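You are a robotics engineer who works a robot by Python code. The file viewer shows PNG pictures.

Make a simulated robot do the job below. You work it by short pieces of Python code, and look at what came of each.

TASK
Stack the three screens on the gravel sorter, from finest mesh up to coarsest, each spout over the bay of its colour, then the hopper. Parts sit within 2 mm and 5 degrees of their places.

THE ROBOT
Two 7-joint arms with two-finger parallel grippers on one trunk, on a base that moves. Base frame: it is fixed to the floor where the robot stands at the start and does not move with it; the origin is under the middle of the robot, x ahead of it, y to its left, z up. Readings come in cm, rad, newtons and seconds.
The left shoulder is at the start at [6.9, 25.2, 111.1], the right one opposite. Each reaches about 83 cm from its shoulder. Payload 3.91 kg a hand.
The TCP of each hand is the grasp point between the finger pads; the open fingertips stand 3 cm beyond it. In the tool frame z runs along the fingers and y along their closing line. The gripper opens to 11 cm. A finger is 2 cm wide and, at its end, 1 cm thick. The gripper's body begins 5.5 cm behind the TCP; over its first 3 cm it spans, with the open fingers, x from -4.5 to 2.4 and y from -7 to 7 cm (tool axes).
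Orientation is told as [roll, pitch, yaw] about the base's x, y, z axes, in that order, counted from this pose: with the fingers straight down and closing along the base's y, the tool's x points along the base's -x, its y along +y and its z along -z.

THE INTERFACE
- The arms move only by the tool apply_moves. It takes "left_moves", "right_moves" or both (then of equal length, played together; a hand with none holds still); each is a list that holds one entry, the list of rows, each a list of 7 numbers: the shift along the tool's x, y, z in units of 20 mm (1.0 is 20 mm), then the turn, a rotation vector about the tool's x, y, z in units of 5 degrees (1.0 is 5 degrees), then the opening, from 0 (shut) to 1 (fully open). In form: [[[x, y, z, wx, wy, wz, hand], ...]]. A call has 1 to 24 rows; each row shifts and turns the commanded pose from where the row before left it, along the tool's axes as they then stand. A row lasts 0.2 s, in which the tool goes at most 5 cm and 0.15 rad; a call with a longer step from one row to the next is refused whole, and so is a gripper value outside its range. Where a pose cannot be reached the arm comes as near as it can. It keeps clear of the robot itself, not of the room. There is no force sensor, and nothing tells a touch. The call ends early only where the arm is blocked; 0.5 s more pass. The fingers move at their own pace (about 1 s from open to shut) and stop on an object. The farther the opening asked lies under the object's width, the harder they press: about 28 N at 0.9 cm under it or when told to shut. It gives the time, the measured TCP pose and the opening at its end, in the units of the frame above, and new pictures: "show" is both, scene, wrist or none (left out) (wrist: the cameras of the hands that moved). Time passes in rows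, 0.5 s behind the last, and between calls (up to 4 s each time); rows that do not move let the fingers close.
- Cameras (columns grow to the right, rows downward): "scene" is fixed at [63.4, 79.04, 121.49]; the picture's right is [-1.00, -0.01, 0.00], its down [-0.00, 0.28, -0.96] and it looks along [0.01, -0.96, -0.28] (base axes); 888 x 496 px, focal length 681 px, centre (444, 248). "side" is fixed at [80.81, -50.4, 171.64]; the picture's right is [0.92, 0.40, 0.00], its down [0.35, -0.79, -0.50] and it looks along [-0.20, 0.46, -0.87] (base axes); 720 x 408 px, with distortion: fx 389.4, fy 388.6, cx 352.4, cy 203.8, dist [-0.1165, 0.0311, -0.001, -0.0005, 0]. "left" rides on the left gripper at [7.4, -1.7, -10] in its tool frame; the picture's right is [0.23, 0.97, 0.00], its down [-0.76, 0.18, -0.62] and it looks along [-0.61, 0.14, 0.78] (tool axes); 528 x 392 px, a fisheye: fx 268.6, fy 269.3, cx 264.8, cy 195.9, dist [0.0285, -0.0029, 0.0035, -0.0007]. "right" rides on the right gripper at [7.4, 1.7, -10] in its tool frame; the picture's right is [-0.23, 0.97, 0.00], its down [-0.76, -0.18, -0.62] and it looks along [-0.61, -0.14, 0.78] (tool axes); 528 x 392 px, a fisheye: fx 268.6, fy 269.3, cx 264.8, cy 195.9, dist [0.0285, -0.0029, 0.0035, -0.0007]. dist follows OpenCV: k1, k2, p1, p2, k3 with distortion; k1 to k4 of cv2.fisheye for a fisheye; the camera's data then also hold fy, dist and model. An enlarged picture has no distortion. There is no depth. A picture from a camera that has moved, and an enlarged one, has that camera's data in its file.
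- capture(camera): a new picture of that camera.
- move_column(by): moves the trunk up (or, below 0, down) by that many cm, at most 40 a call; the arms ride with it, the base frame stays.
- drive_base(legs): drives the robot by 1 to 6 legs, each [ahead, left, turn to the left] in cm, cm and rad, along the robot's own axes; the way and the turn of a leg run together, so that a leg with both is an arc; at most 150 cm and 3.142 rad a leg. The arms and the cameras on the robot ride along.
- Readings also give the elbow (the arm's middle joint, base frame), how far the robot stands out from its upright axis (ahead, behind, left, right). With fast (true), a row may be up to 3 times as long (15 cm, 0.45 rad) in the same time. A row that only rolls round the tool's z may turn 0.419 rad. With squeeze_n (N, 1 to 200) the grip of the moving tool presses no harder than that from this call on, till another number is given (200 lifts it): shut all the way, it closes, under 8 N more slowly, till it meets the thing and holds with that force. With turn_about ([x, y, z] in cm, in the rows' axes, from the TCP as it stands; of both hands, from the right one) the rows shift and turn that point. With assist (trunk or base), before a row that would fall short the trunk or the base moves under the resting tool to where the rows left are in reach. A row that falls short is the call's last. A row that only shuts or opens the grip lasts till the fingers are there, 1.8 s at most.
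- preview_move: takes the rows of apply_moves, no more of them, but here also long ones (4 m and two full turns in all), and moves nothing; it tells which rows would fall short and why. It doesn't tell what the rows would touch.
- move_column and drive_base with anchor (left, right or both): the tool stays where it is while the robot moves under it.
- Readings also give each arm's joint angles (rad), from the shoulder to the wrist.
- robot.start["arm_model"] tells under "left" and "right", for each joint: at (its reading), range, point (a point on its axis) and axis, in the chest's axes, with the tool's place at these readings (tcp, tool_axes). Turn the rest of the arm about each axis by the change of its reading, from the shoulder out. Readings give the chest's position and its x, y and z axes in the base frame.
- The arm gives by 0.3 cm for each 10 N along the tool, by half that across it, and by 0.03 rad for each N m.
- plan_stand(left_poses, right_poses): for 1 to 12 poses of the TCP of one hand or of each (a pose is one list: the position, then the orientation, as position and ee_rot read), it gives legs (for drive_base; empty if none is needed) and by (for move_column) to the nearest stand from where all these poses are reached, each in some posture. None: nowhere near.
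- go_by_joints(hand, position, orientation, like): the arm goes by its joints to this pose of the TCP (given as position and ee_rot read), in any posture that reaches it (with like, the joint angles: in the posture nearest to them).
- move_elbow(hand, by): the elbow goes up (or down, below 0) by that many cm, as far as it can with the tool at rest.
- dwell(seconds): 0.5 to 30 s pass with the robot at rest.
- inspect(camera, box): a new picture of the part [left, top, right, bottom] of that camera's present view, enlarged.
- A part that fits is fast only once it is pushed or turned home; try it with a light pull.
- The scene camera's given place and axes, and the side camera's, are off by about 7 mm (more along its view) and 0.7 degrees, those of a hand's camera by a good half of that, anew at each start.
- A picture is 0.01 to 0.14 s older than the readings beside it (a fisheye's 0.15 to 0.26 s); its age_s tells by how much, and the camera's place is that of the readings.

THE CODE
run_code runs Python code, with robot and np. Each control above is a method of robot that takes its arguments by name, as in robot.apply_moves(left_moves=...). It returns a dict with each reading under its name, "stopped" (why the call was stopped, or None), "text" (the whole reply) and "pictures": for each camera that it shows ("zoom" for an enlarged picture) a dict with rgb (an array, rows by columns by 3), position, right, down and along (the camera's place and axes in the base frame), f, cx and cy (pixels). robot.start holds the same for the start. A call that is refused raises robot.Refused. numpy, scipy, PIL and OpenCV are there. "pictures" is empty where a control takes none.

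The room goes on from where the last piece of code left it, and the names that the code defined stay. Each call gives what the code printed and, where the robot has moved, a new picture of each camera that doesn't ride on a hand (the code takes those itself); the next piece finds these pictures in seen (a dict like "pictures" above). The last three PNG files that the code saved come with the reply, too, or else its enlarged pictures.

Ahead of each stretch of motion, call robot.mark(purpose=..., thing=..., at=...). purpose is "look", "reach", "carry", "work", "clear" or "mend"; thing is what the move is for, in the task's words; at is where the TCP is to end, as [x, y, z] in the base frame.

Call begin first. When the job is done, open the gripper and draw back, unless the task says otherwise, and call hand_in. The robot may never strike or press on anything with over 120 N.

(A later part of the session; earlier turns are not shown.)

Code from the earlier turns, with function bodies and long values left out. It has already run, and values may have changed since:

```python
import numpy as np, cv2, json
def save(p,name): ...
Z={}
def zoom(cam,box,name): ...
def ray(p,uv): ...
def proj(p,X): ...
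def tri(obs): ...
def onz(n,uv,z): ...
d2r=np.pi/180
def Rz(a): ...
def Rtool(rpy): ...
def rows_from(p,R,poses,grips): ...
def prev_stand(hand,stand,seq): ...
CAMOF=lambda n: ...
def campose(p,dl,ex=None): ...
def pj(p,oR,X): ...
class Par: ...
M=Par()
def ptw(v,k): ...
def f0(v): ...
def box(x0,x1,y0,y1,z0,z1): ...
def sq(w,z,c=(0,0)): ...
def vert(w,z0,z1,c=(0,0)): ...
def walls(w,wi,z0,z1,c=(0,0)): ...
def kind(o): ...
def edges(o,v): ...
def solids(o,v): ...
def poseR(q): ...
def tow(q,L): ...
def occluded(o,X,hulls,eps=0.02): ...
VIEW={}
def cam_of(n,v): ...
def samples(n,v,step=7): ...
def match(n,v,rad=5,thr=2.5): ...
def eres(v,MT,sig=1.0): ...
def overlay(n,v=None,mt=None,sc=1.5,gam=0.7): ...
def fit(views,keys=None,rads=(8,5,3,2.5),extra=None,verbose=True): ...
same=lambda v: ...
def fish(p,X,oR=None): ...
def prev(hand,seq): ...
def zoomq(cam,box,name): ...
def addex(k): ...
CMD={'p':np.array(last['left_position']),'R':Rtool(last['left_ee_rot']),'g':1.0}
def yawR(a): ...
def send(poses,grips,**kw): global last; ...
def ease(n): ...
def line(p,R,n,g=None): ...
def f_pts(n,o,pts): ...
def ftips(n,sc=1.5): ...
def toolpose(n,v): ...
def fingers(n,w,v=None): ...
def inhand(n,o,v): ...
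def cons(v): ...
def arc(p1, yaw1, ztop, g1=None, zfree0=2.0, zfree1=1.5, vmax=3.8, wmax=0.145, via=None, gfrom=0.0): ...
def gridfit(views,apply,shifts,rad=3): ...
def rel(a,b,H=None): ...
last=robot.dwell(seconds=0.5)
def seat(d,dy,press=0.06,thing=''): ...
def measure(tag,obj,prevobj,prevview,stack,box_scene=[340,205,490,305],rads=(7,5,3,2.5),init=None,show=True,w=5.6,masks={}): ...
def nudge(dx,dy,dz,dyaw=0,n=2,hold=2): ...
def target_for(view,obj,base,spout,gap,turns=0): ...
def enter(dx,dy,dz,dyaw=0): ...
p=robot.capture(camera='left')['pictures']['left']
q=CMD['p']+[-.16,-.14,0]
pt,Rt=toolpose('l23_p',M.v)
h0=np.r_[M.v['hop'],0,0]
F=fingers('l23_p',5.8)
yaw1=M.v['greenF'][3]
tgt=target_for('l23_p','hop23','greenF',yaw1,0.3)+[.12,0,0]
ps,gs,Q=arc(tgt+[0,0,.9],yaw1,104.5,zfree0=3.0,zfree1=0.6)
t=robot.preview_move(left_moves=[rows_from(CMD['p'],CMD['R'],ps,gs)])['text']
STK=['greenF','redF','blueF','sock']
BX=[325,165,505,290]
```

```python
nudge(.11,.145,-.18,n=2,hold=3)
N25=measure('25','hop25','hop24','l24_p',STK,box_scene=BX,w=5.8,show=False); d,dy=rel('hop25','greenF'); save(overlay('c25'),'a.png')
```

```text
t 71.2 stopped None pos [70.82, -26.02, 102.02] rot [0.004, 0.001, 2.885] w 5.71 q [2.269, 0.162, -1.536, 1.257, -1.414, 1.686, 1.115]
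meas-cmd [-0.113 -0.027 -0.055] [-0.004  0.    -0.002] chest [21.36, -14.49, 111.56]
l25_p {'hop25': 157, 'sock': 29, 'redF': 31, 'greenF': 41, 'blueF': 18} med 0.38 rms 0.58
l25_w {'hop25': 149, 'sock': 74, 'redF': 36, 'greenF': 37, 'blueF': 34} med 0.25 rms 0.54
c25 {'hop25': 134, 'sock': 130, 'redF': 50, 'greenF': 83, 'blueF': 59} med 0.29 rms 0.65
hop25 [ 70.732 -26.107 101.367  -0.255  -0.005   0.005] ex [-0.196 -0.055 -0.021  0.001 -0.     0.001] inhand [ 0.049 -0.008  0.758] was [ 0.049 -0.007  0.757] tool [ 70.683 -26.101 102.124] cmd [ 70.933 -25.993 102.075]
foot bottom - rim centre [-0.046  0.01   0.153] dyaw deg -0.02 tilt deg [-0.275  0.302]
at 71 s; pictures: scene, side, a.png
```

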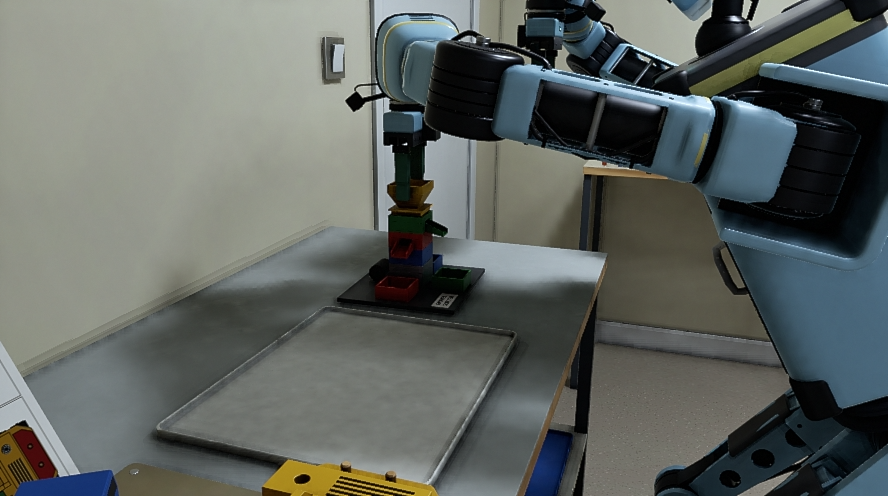

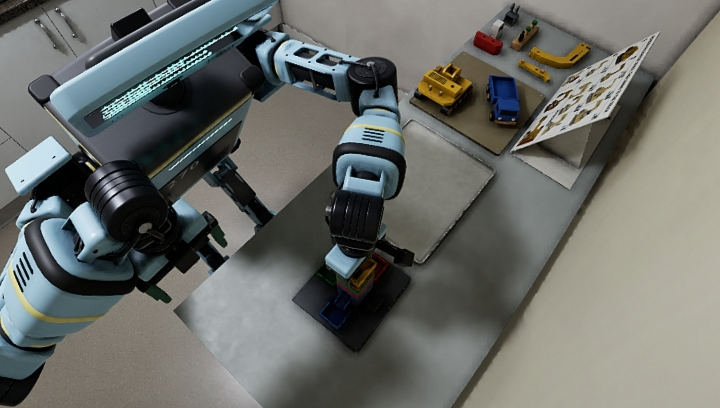

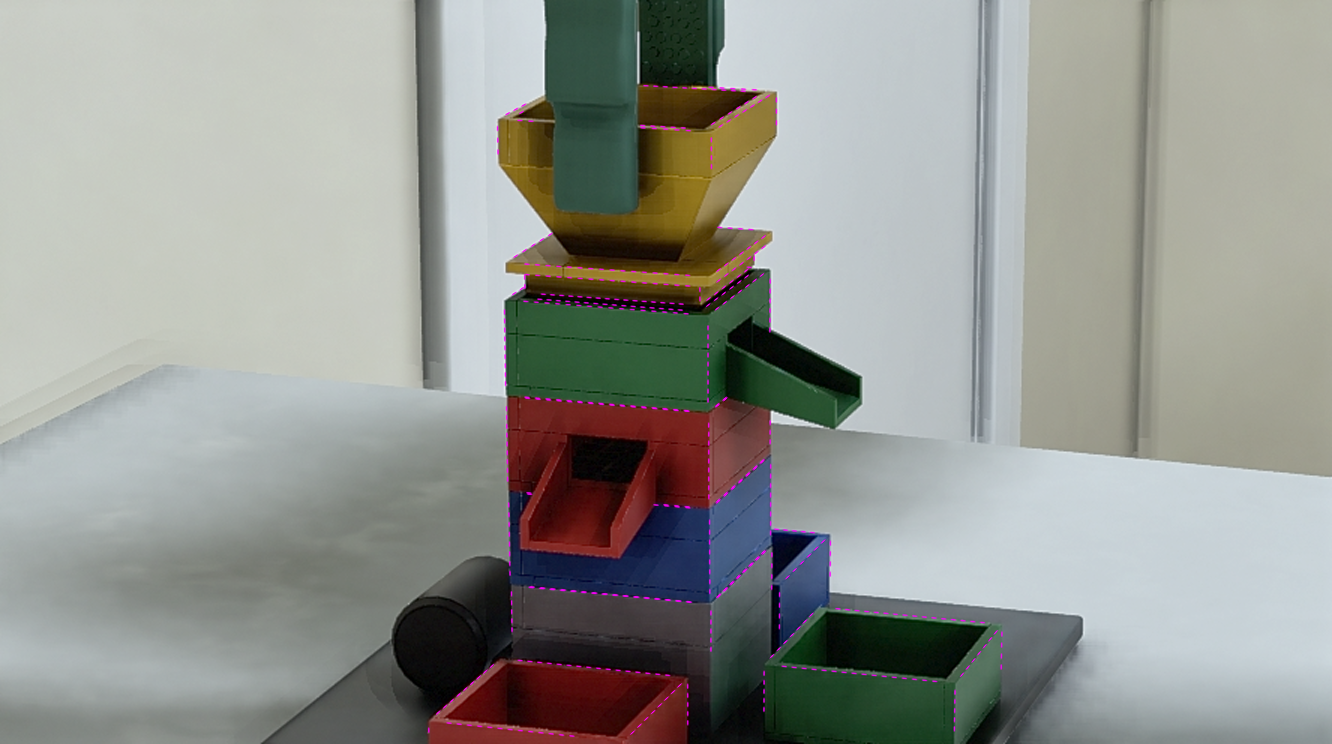

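```python
nudge(.035,0.0,-.46,n=4,hold=1)
N26=measure('26','hop26','hop25','l25_p',STK,box_scene=BX,w=5.8,show=False); d,dy=rel('hop26','greenF'); save(Z['c26'],'a.png')
```

```text
t 72.3 stopped None pos [70.86, -25.94, 101.69] rot [0.006, 0.003, 2.885] w 5.71 q [2.262, 0.166, -1.539, 1.26, -1.419, 1.679, 1.114]
meas-cmd [-0.108  0.053  0.075] [-0.007 -0.001 -0.002] chest [21.36, -14.48, 111.56]
l26_p {'sock': 27, 'redF': 32, 'hop26': 157, 'greenF': 42, 'blueF': 23} med 0.49 rms 0.92
l26_w {'sock': 75, 'redF': 36, 'hop26': 155, 'greenF': 37, 'blueF': 36} med 0.32 rms 0.64
c26 {'sock': 132, 'redF': 50, 'hop26': 108, 'greenF': 71, 'blueF': 60} med 0.38 rms 0.67
hop26 [ 70.824 -26.081 100.903  -0.256  -0.007   0.006] ex [-0.091 -0.021 -0.036  0.    -0.    -0.001] inhand [ 0.049 -0.009  0.759] was [ 0.049 -0.008  0.758] tool [ 70.774 -26.075 101.662] cmd [ 70.968 -25.993 101.615]
foot bottom - rim centre [ 0.043  0.027 -0.31 ] dyaw deg -0.07 tilt deg [-0.38   0.342]
at 72 s; pictures: scene, side, a.png
```

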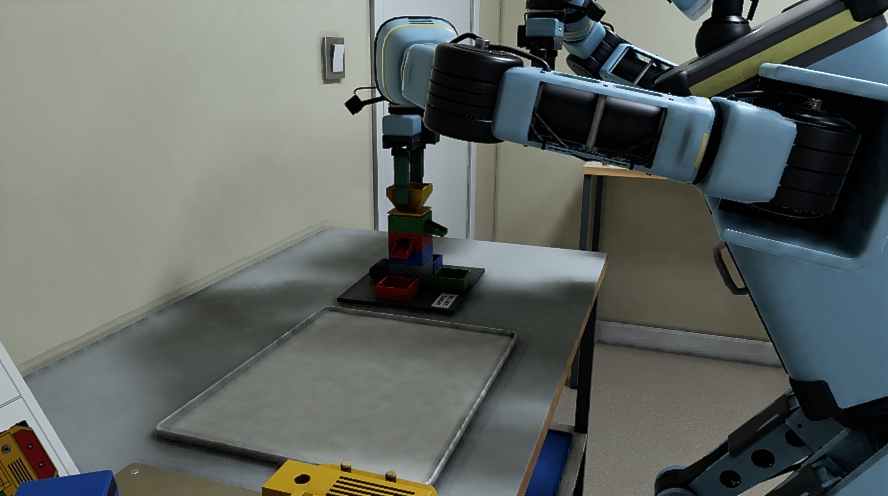

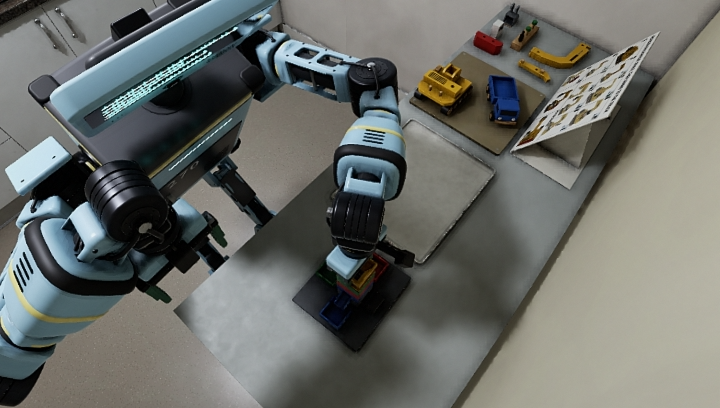

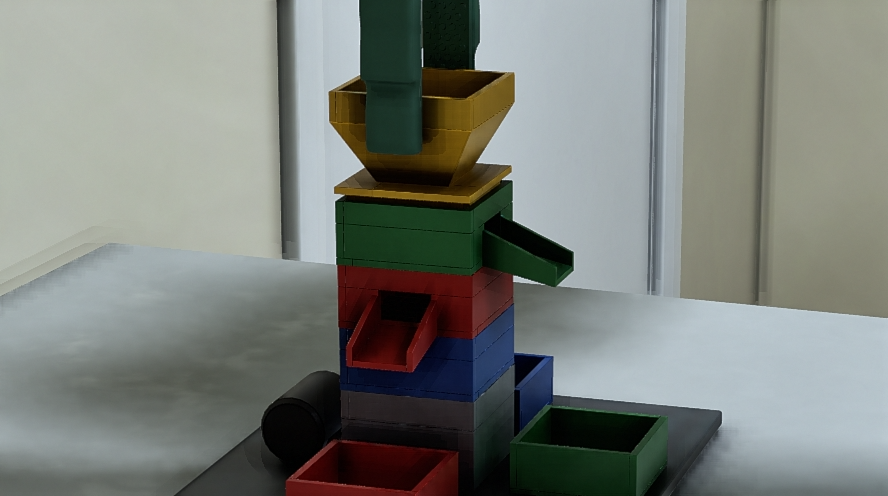

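```python
p0=CMD['p'].copy()
robot.mark(purpose='carry',thing='hopper',at=[float(p0[0]-.11),float(p0[1]-.04),float(p0[2]-.42)])
send([(p0+[-.11,-.04,z],CMD['R']) for z in(-.05,-.17,-.3,-.42)],[CMD['g']]*4)
N27=measure('27','hop27','hop26','l26_p',STK,box_scene=BX,w=5.8,show=False)
fit(N27,keys=['eL27','hop27','greenF','redF','blueF'],rads=(3,2.5),verbose=False)
d,dy=rel('hop27','greenF'); 
for o in['blueF','redF','greenF','hop27']: print(o,M.v[o][:3]-M.v['sock'][:3])
save(Z['c27'],'a.png')
```

```text
t 73.3 stopped None pos [70.73, -26.01, 101.36] rot [0.002, 0.004, 2.885] w 5.71 q [2.258, 0.166, -1.541, 1.267, -1.422, 1.674, 1.119]
meas-cmd [-0.128  0.023  0.165] [-0.003 -0.003 -0.002] chest [21.32, -14.47, 111.57]
l27_p {'hop27': 154, 'sock': 26, 'redF': 34, 'greenF': 43, 'blueF': 22} med 0.50 rms 0.72
l27_w {'hop27': 153, 'sock': 76, 'redF': 36, 'greenF': 37, 'blueF': 35} med 0.28 rms 0.66
c27 {'hop27': 104, 'sock': 131, 'redF': 49, 'greenF': 63, 'blueF': 59} med 0.27 rms 0.59
hop27 [ 70.718 -26.105 100.631  -0.256  -0.002   0.004] ex [-0.073 -0.133 -0.092  0.001  0.003 -0.   ] inhand [ 0.048 -0.009  0.76 ] was [ 0.049 -0.009  0.759] tool [ 70.669 -26.101 101.392] cmd [ 70.858 -26.033 101.195]
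foot bottom - rim centre [-0.021  0.008 -0.58 ] dyaw deg -0.49 tilt deg [-0.197  0.203]
blueF [ 0.04  -0.032  2.561]
redF [0.058 0.003 5.219]
greenF [0.039 0.017 7.813]
hop27 [ 0.034  0.042 11.914]
at 73 s; pictures: scene, side, a.png
```

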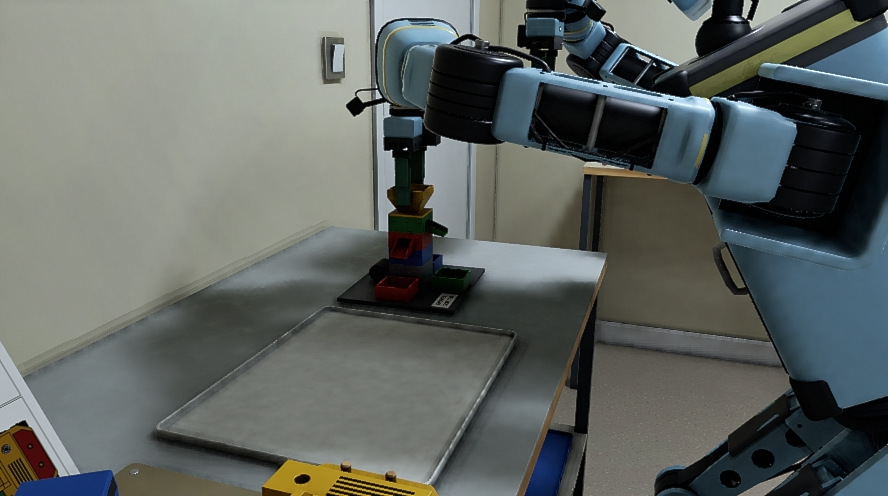

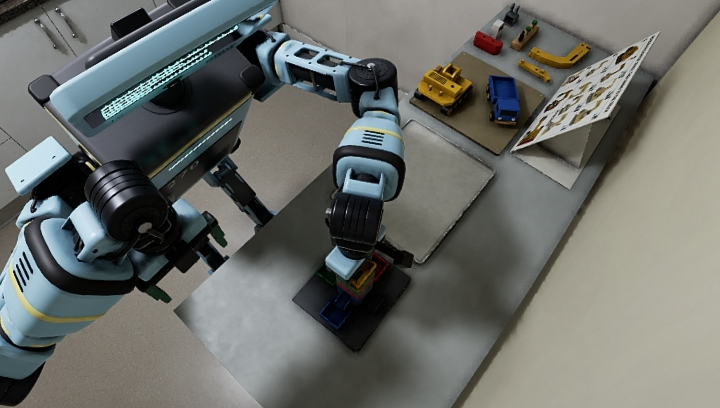

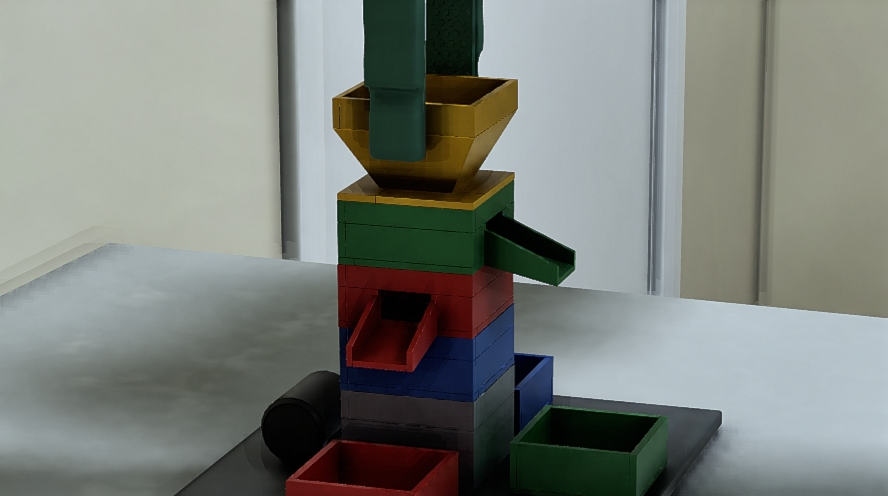

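```python
tgt=np.array([62.,-4.,108.5])
robot.mark(purpose='clear',thing='hopper',at=[float(x) for x in tgt])
send([(CMD['p'].copy(),CMD['R'])],[0.78])
ps,gs,Q=arc(tgt,CMD['yaw'],108.5,g1=1.0,zfree0=4.8,zfree1=0); print(Q)
t=robot.preview_move(left_moves=[rows_from(CMD['p'],CMD['R'],ps,gs)])['text']; print(t); assert 'every row' in t
ps+=[ps[-1]]; gs+=[1.0]
send(ps,gs)
zoomq('scene',[325,170,505,310],'c28'); zoomq('side',[305,235,400,335],'s28')
M.add('hopF',M.v['hop27'].copy(),[1,1,1,.1,.02,.02])
ALL=['hopF']+STK; VIEW['c28']=dict(objs=ALL); VIEW['s28']=dict(objs=ALL)
s0=M.v['sock'].copy()
fit(['c28','s28'],keys=ALL,rads=(4,3,2.5))
print('sorter moved',M.v['sock']-s0)
for o,zz,ya in[('blueF',2.6,-90),('redF',5.2,90),('greenF',7.8,180),('hopF',11.9,0)]:
    print(o,'mm off',10*(M.v[o][:3]-M.v['sock'][:3]-[0,0,zz]),'deg',round(((M.v[o][3]-M.v['sock'][3])/d2r-ya+180)%360-180,2),'tilt',M.v[o][4:]/d2r)
save(Z['c28'],'a.png'); save(overlay('s28',sc=1.6),'b.png')
```

```text
t 74.1 stopped None pos [70.73, -26.06, 101.16] rot [0.002, 0.004, 2.885] w 8.54 q [2.257, 0.166, -1.543, 1.271, -1.424, 1.672, 1.121]
meas-cmd [-0.128 -0.027 -0.035] [-0.003 -0.003 -0.002] chest [21.35, -14.48, 111.56]
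[[ 70.858 -26.033 102.292   2.887]
 [ 70.858 -26.033 104.487   2.887]
 [ 70.815 -25.925 106.683   2.887]
 [ 69.776 -23.342 108.336   2.887]
 [ 68.365 -19.832 108.5     2.887]
 [ 66.951 -16.313 108.5     2.887]
 [ 65.536 -12.795 108.5     2.887]
 [ 64.122  -9.277 108.5     2.887]
 [ 62.707  -5.759 108.5     2.887]
 [ 62.     -4.    108.5     2.887]]
every row is in reach
t 76.7 stopped None pos [61.64, -3.92, 108.65] rot [0.004, 0.004, 2.885] w 11.0 q [2.436, 0.845, -1.45, 2.047, -1.176, 1.792, 1.269]
meas-cmd [-0.36  0.08  0.15] [-0.005 -0.003 -0.002] chest [21.28, -14.47, 111.75]
c28 {'redF': 46, 'hopF': 145, 'sock': 147, 'greenF': 60, 'blueF': 56} med 0.25 rms 0.60
s28 {'redF': 64, 'hopF': 179, 'sock': 105, 'greenF': 65, 'blueF': 48} med 0.21 rms 0.49
sorter moved [-0.003  0.004 -0.008 -0.   ]
blueF mm off [ 0.487 -0.113 -0.203] deg 0.06 tilt [0.025 0.104]
redF mm off [ 0.716 -0.1    0.196] deg 0.2 tilt [-0.053 -0.069]
greenF mm off [0.325 0.168 0.195] deg 0.08 tilt [-0.074 -0.093]
hopF mm off [0.49  0.288 0.095] deg 0.15 tilt [0.461 0.236]
at 77 s; pictures: scene, side, a.png, b.png
```

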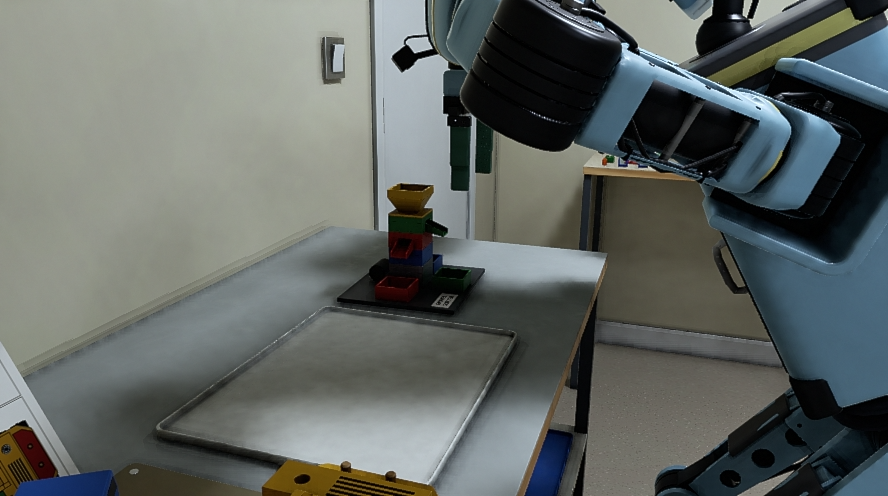

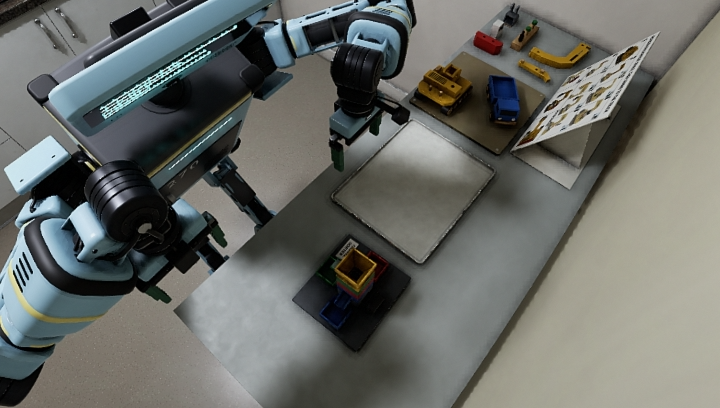

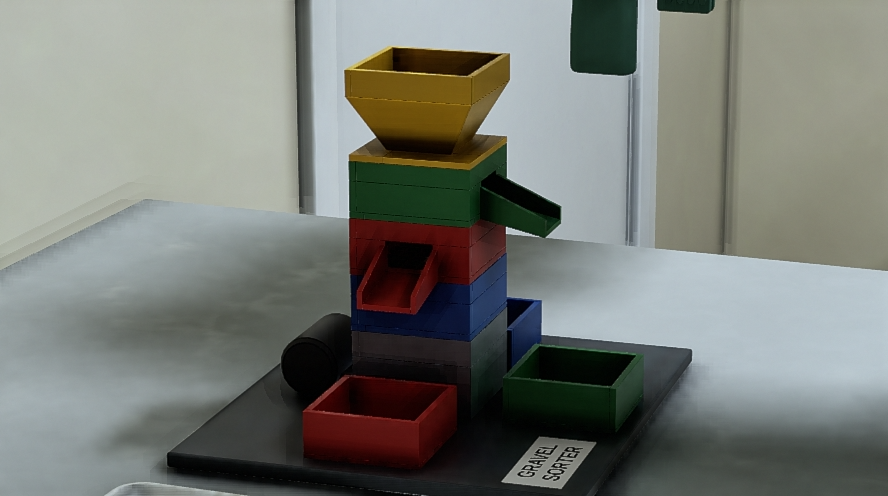

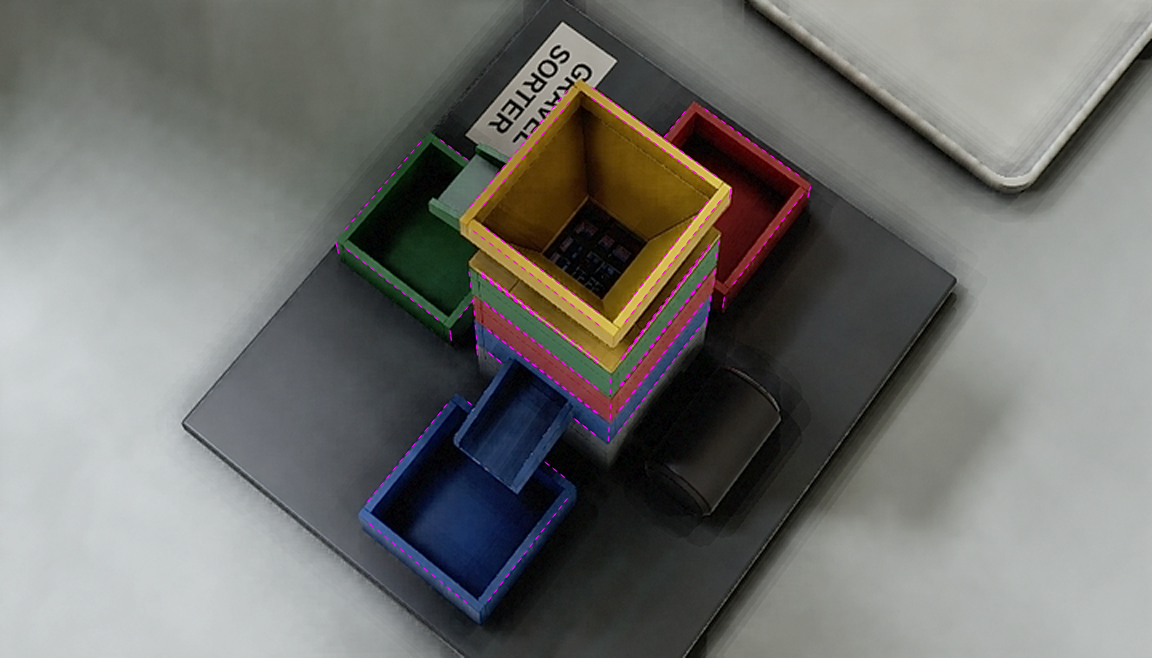

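Request:
hand_in()

```text
Handed in.
```

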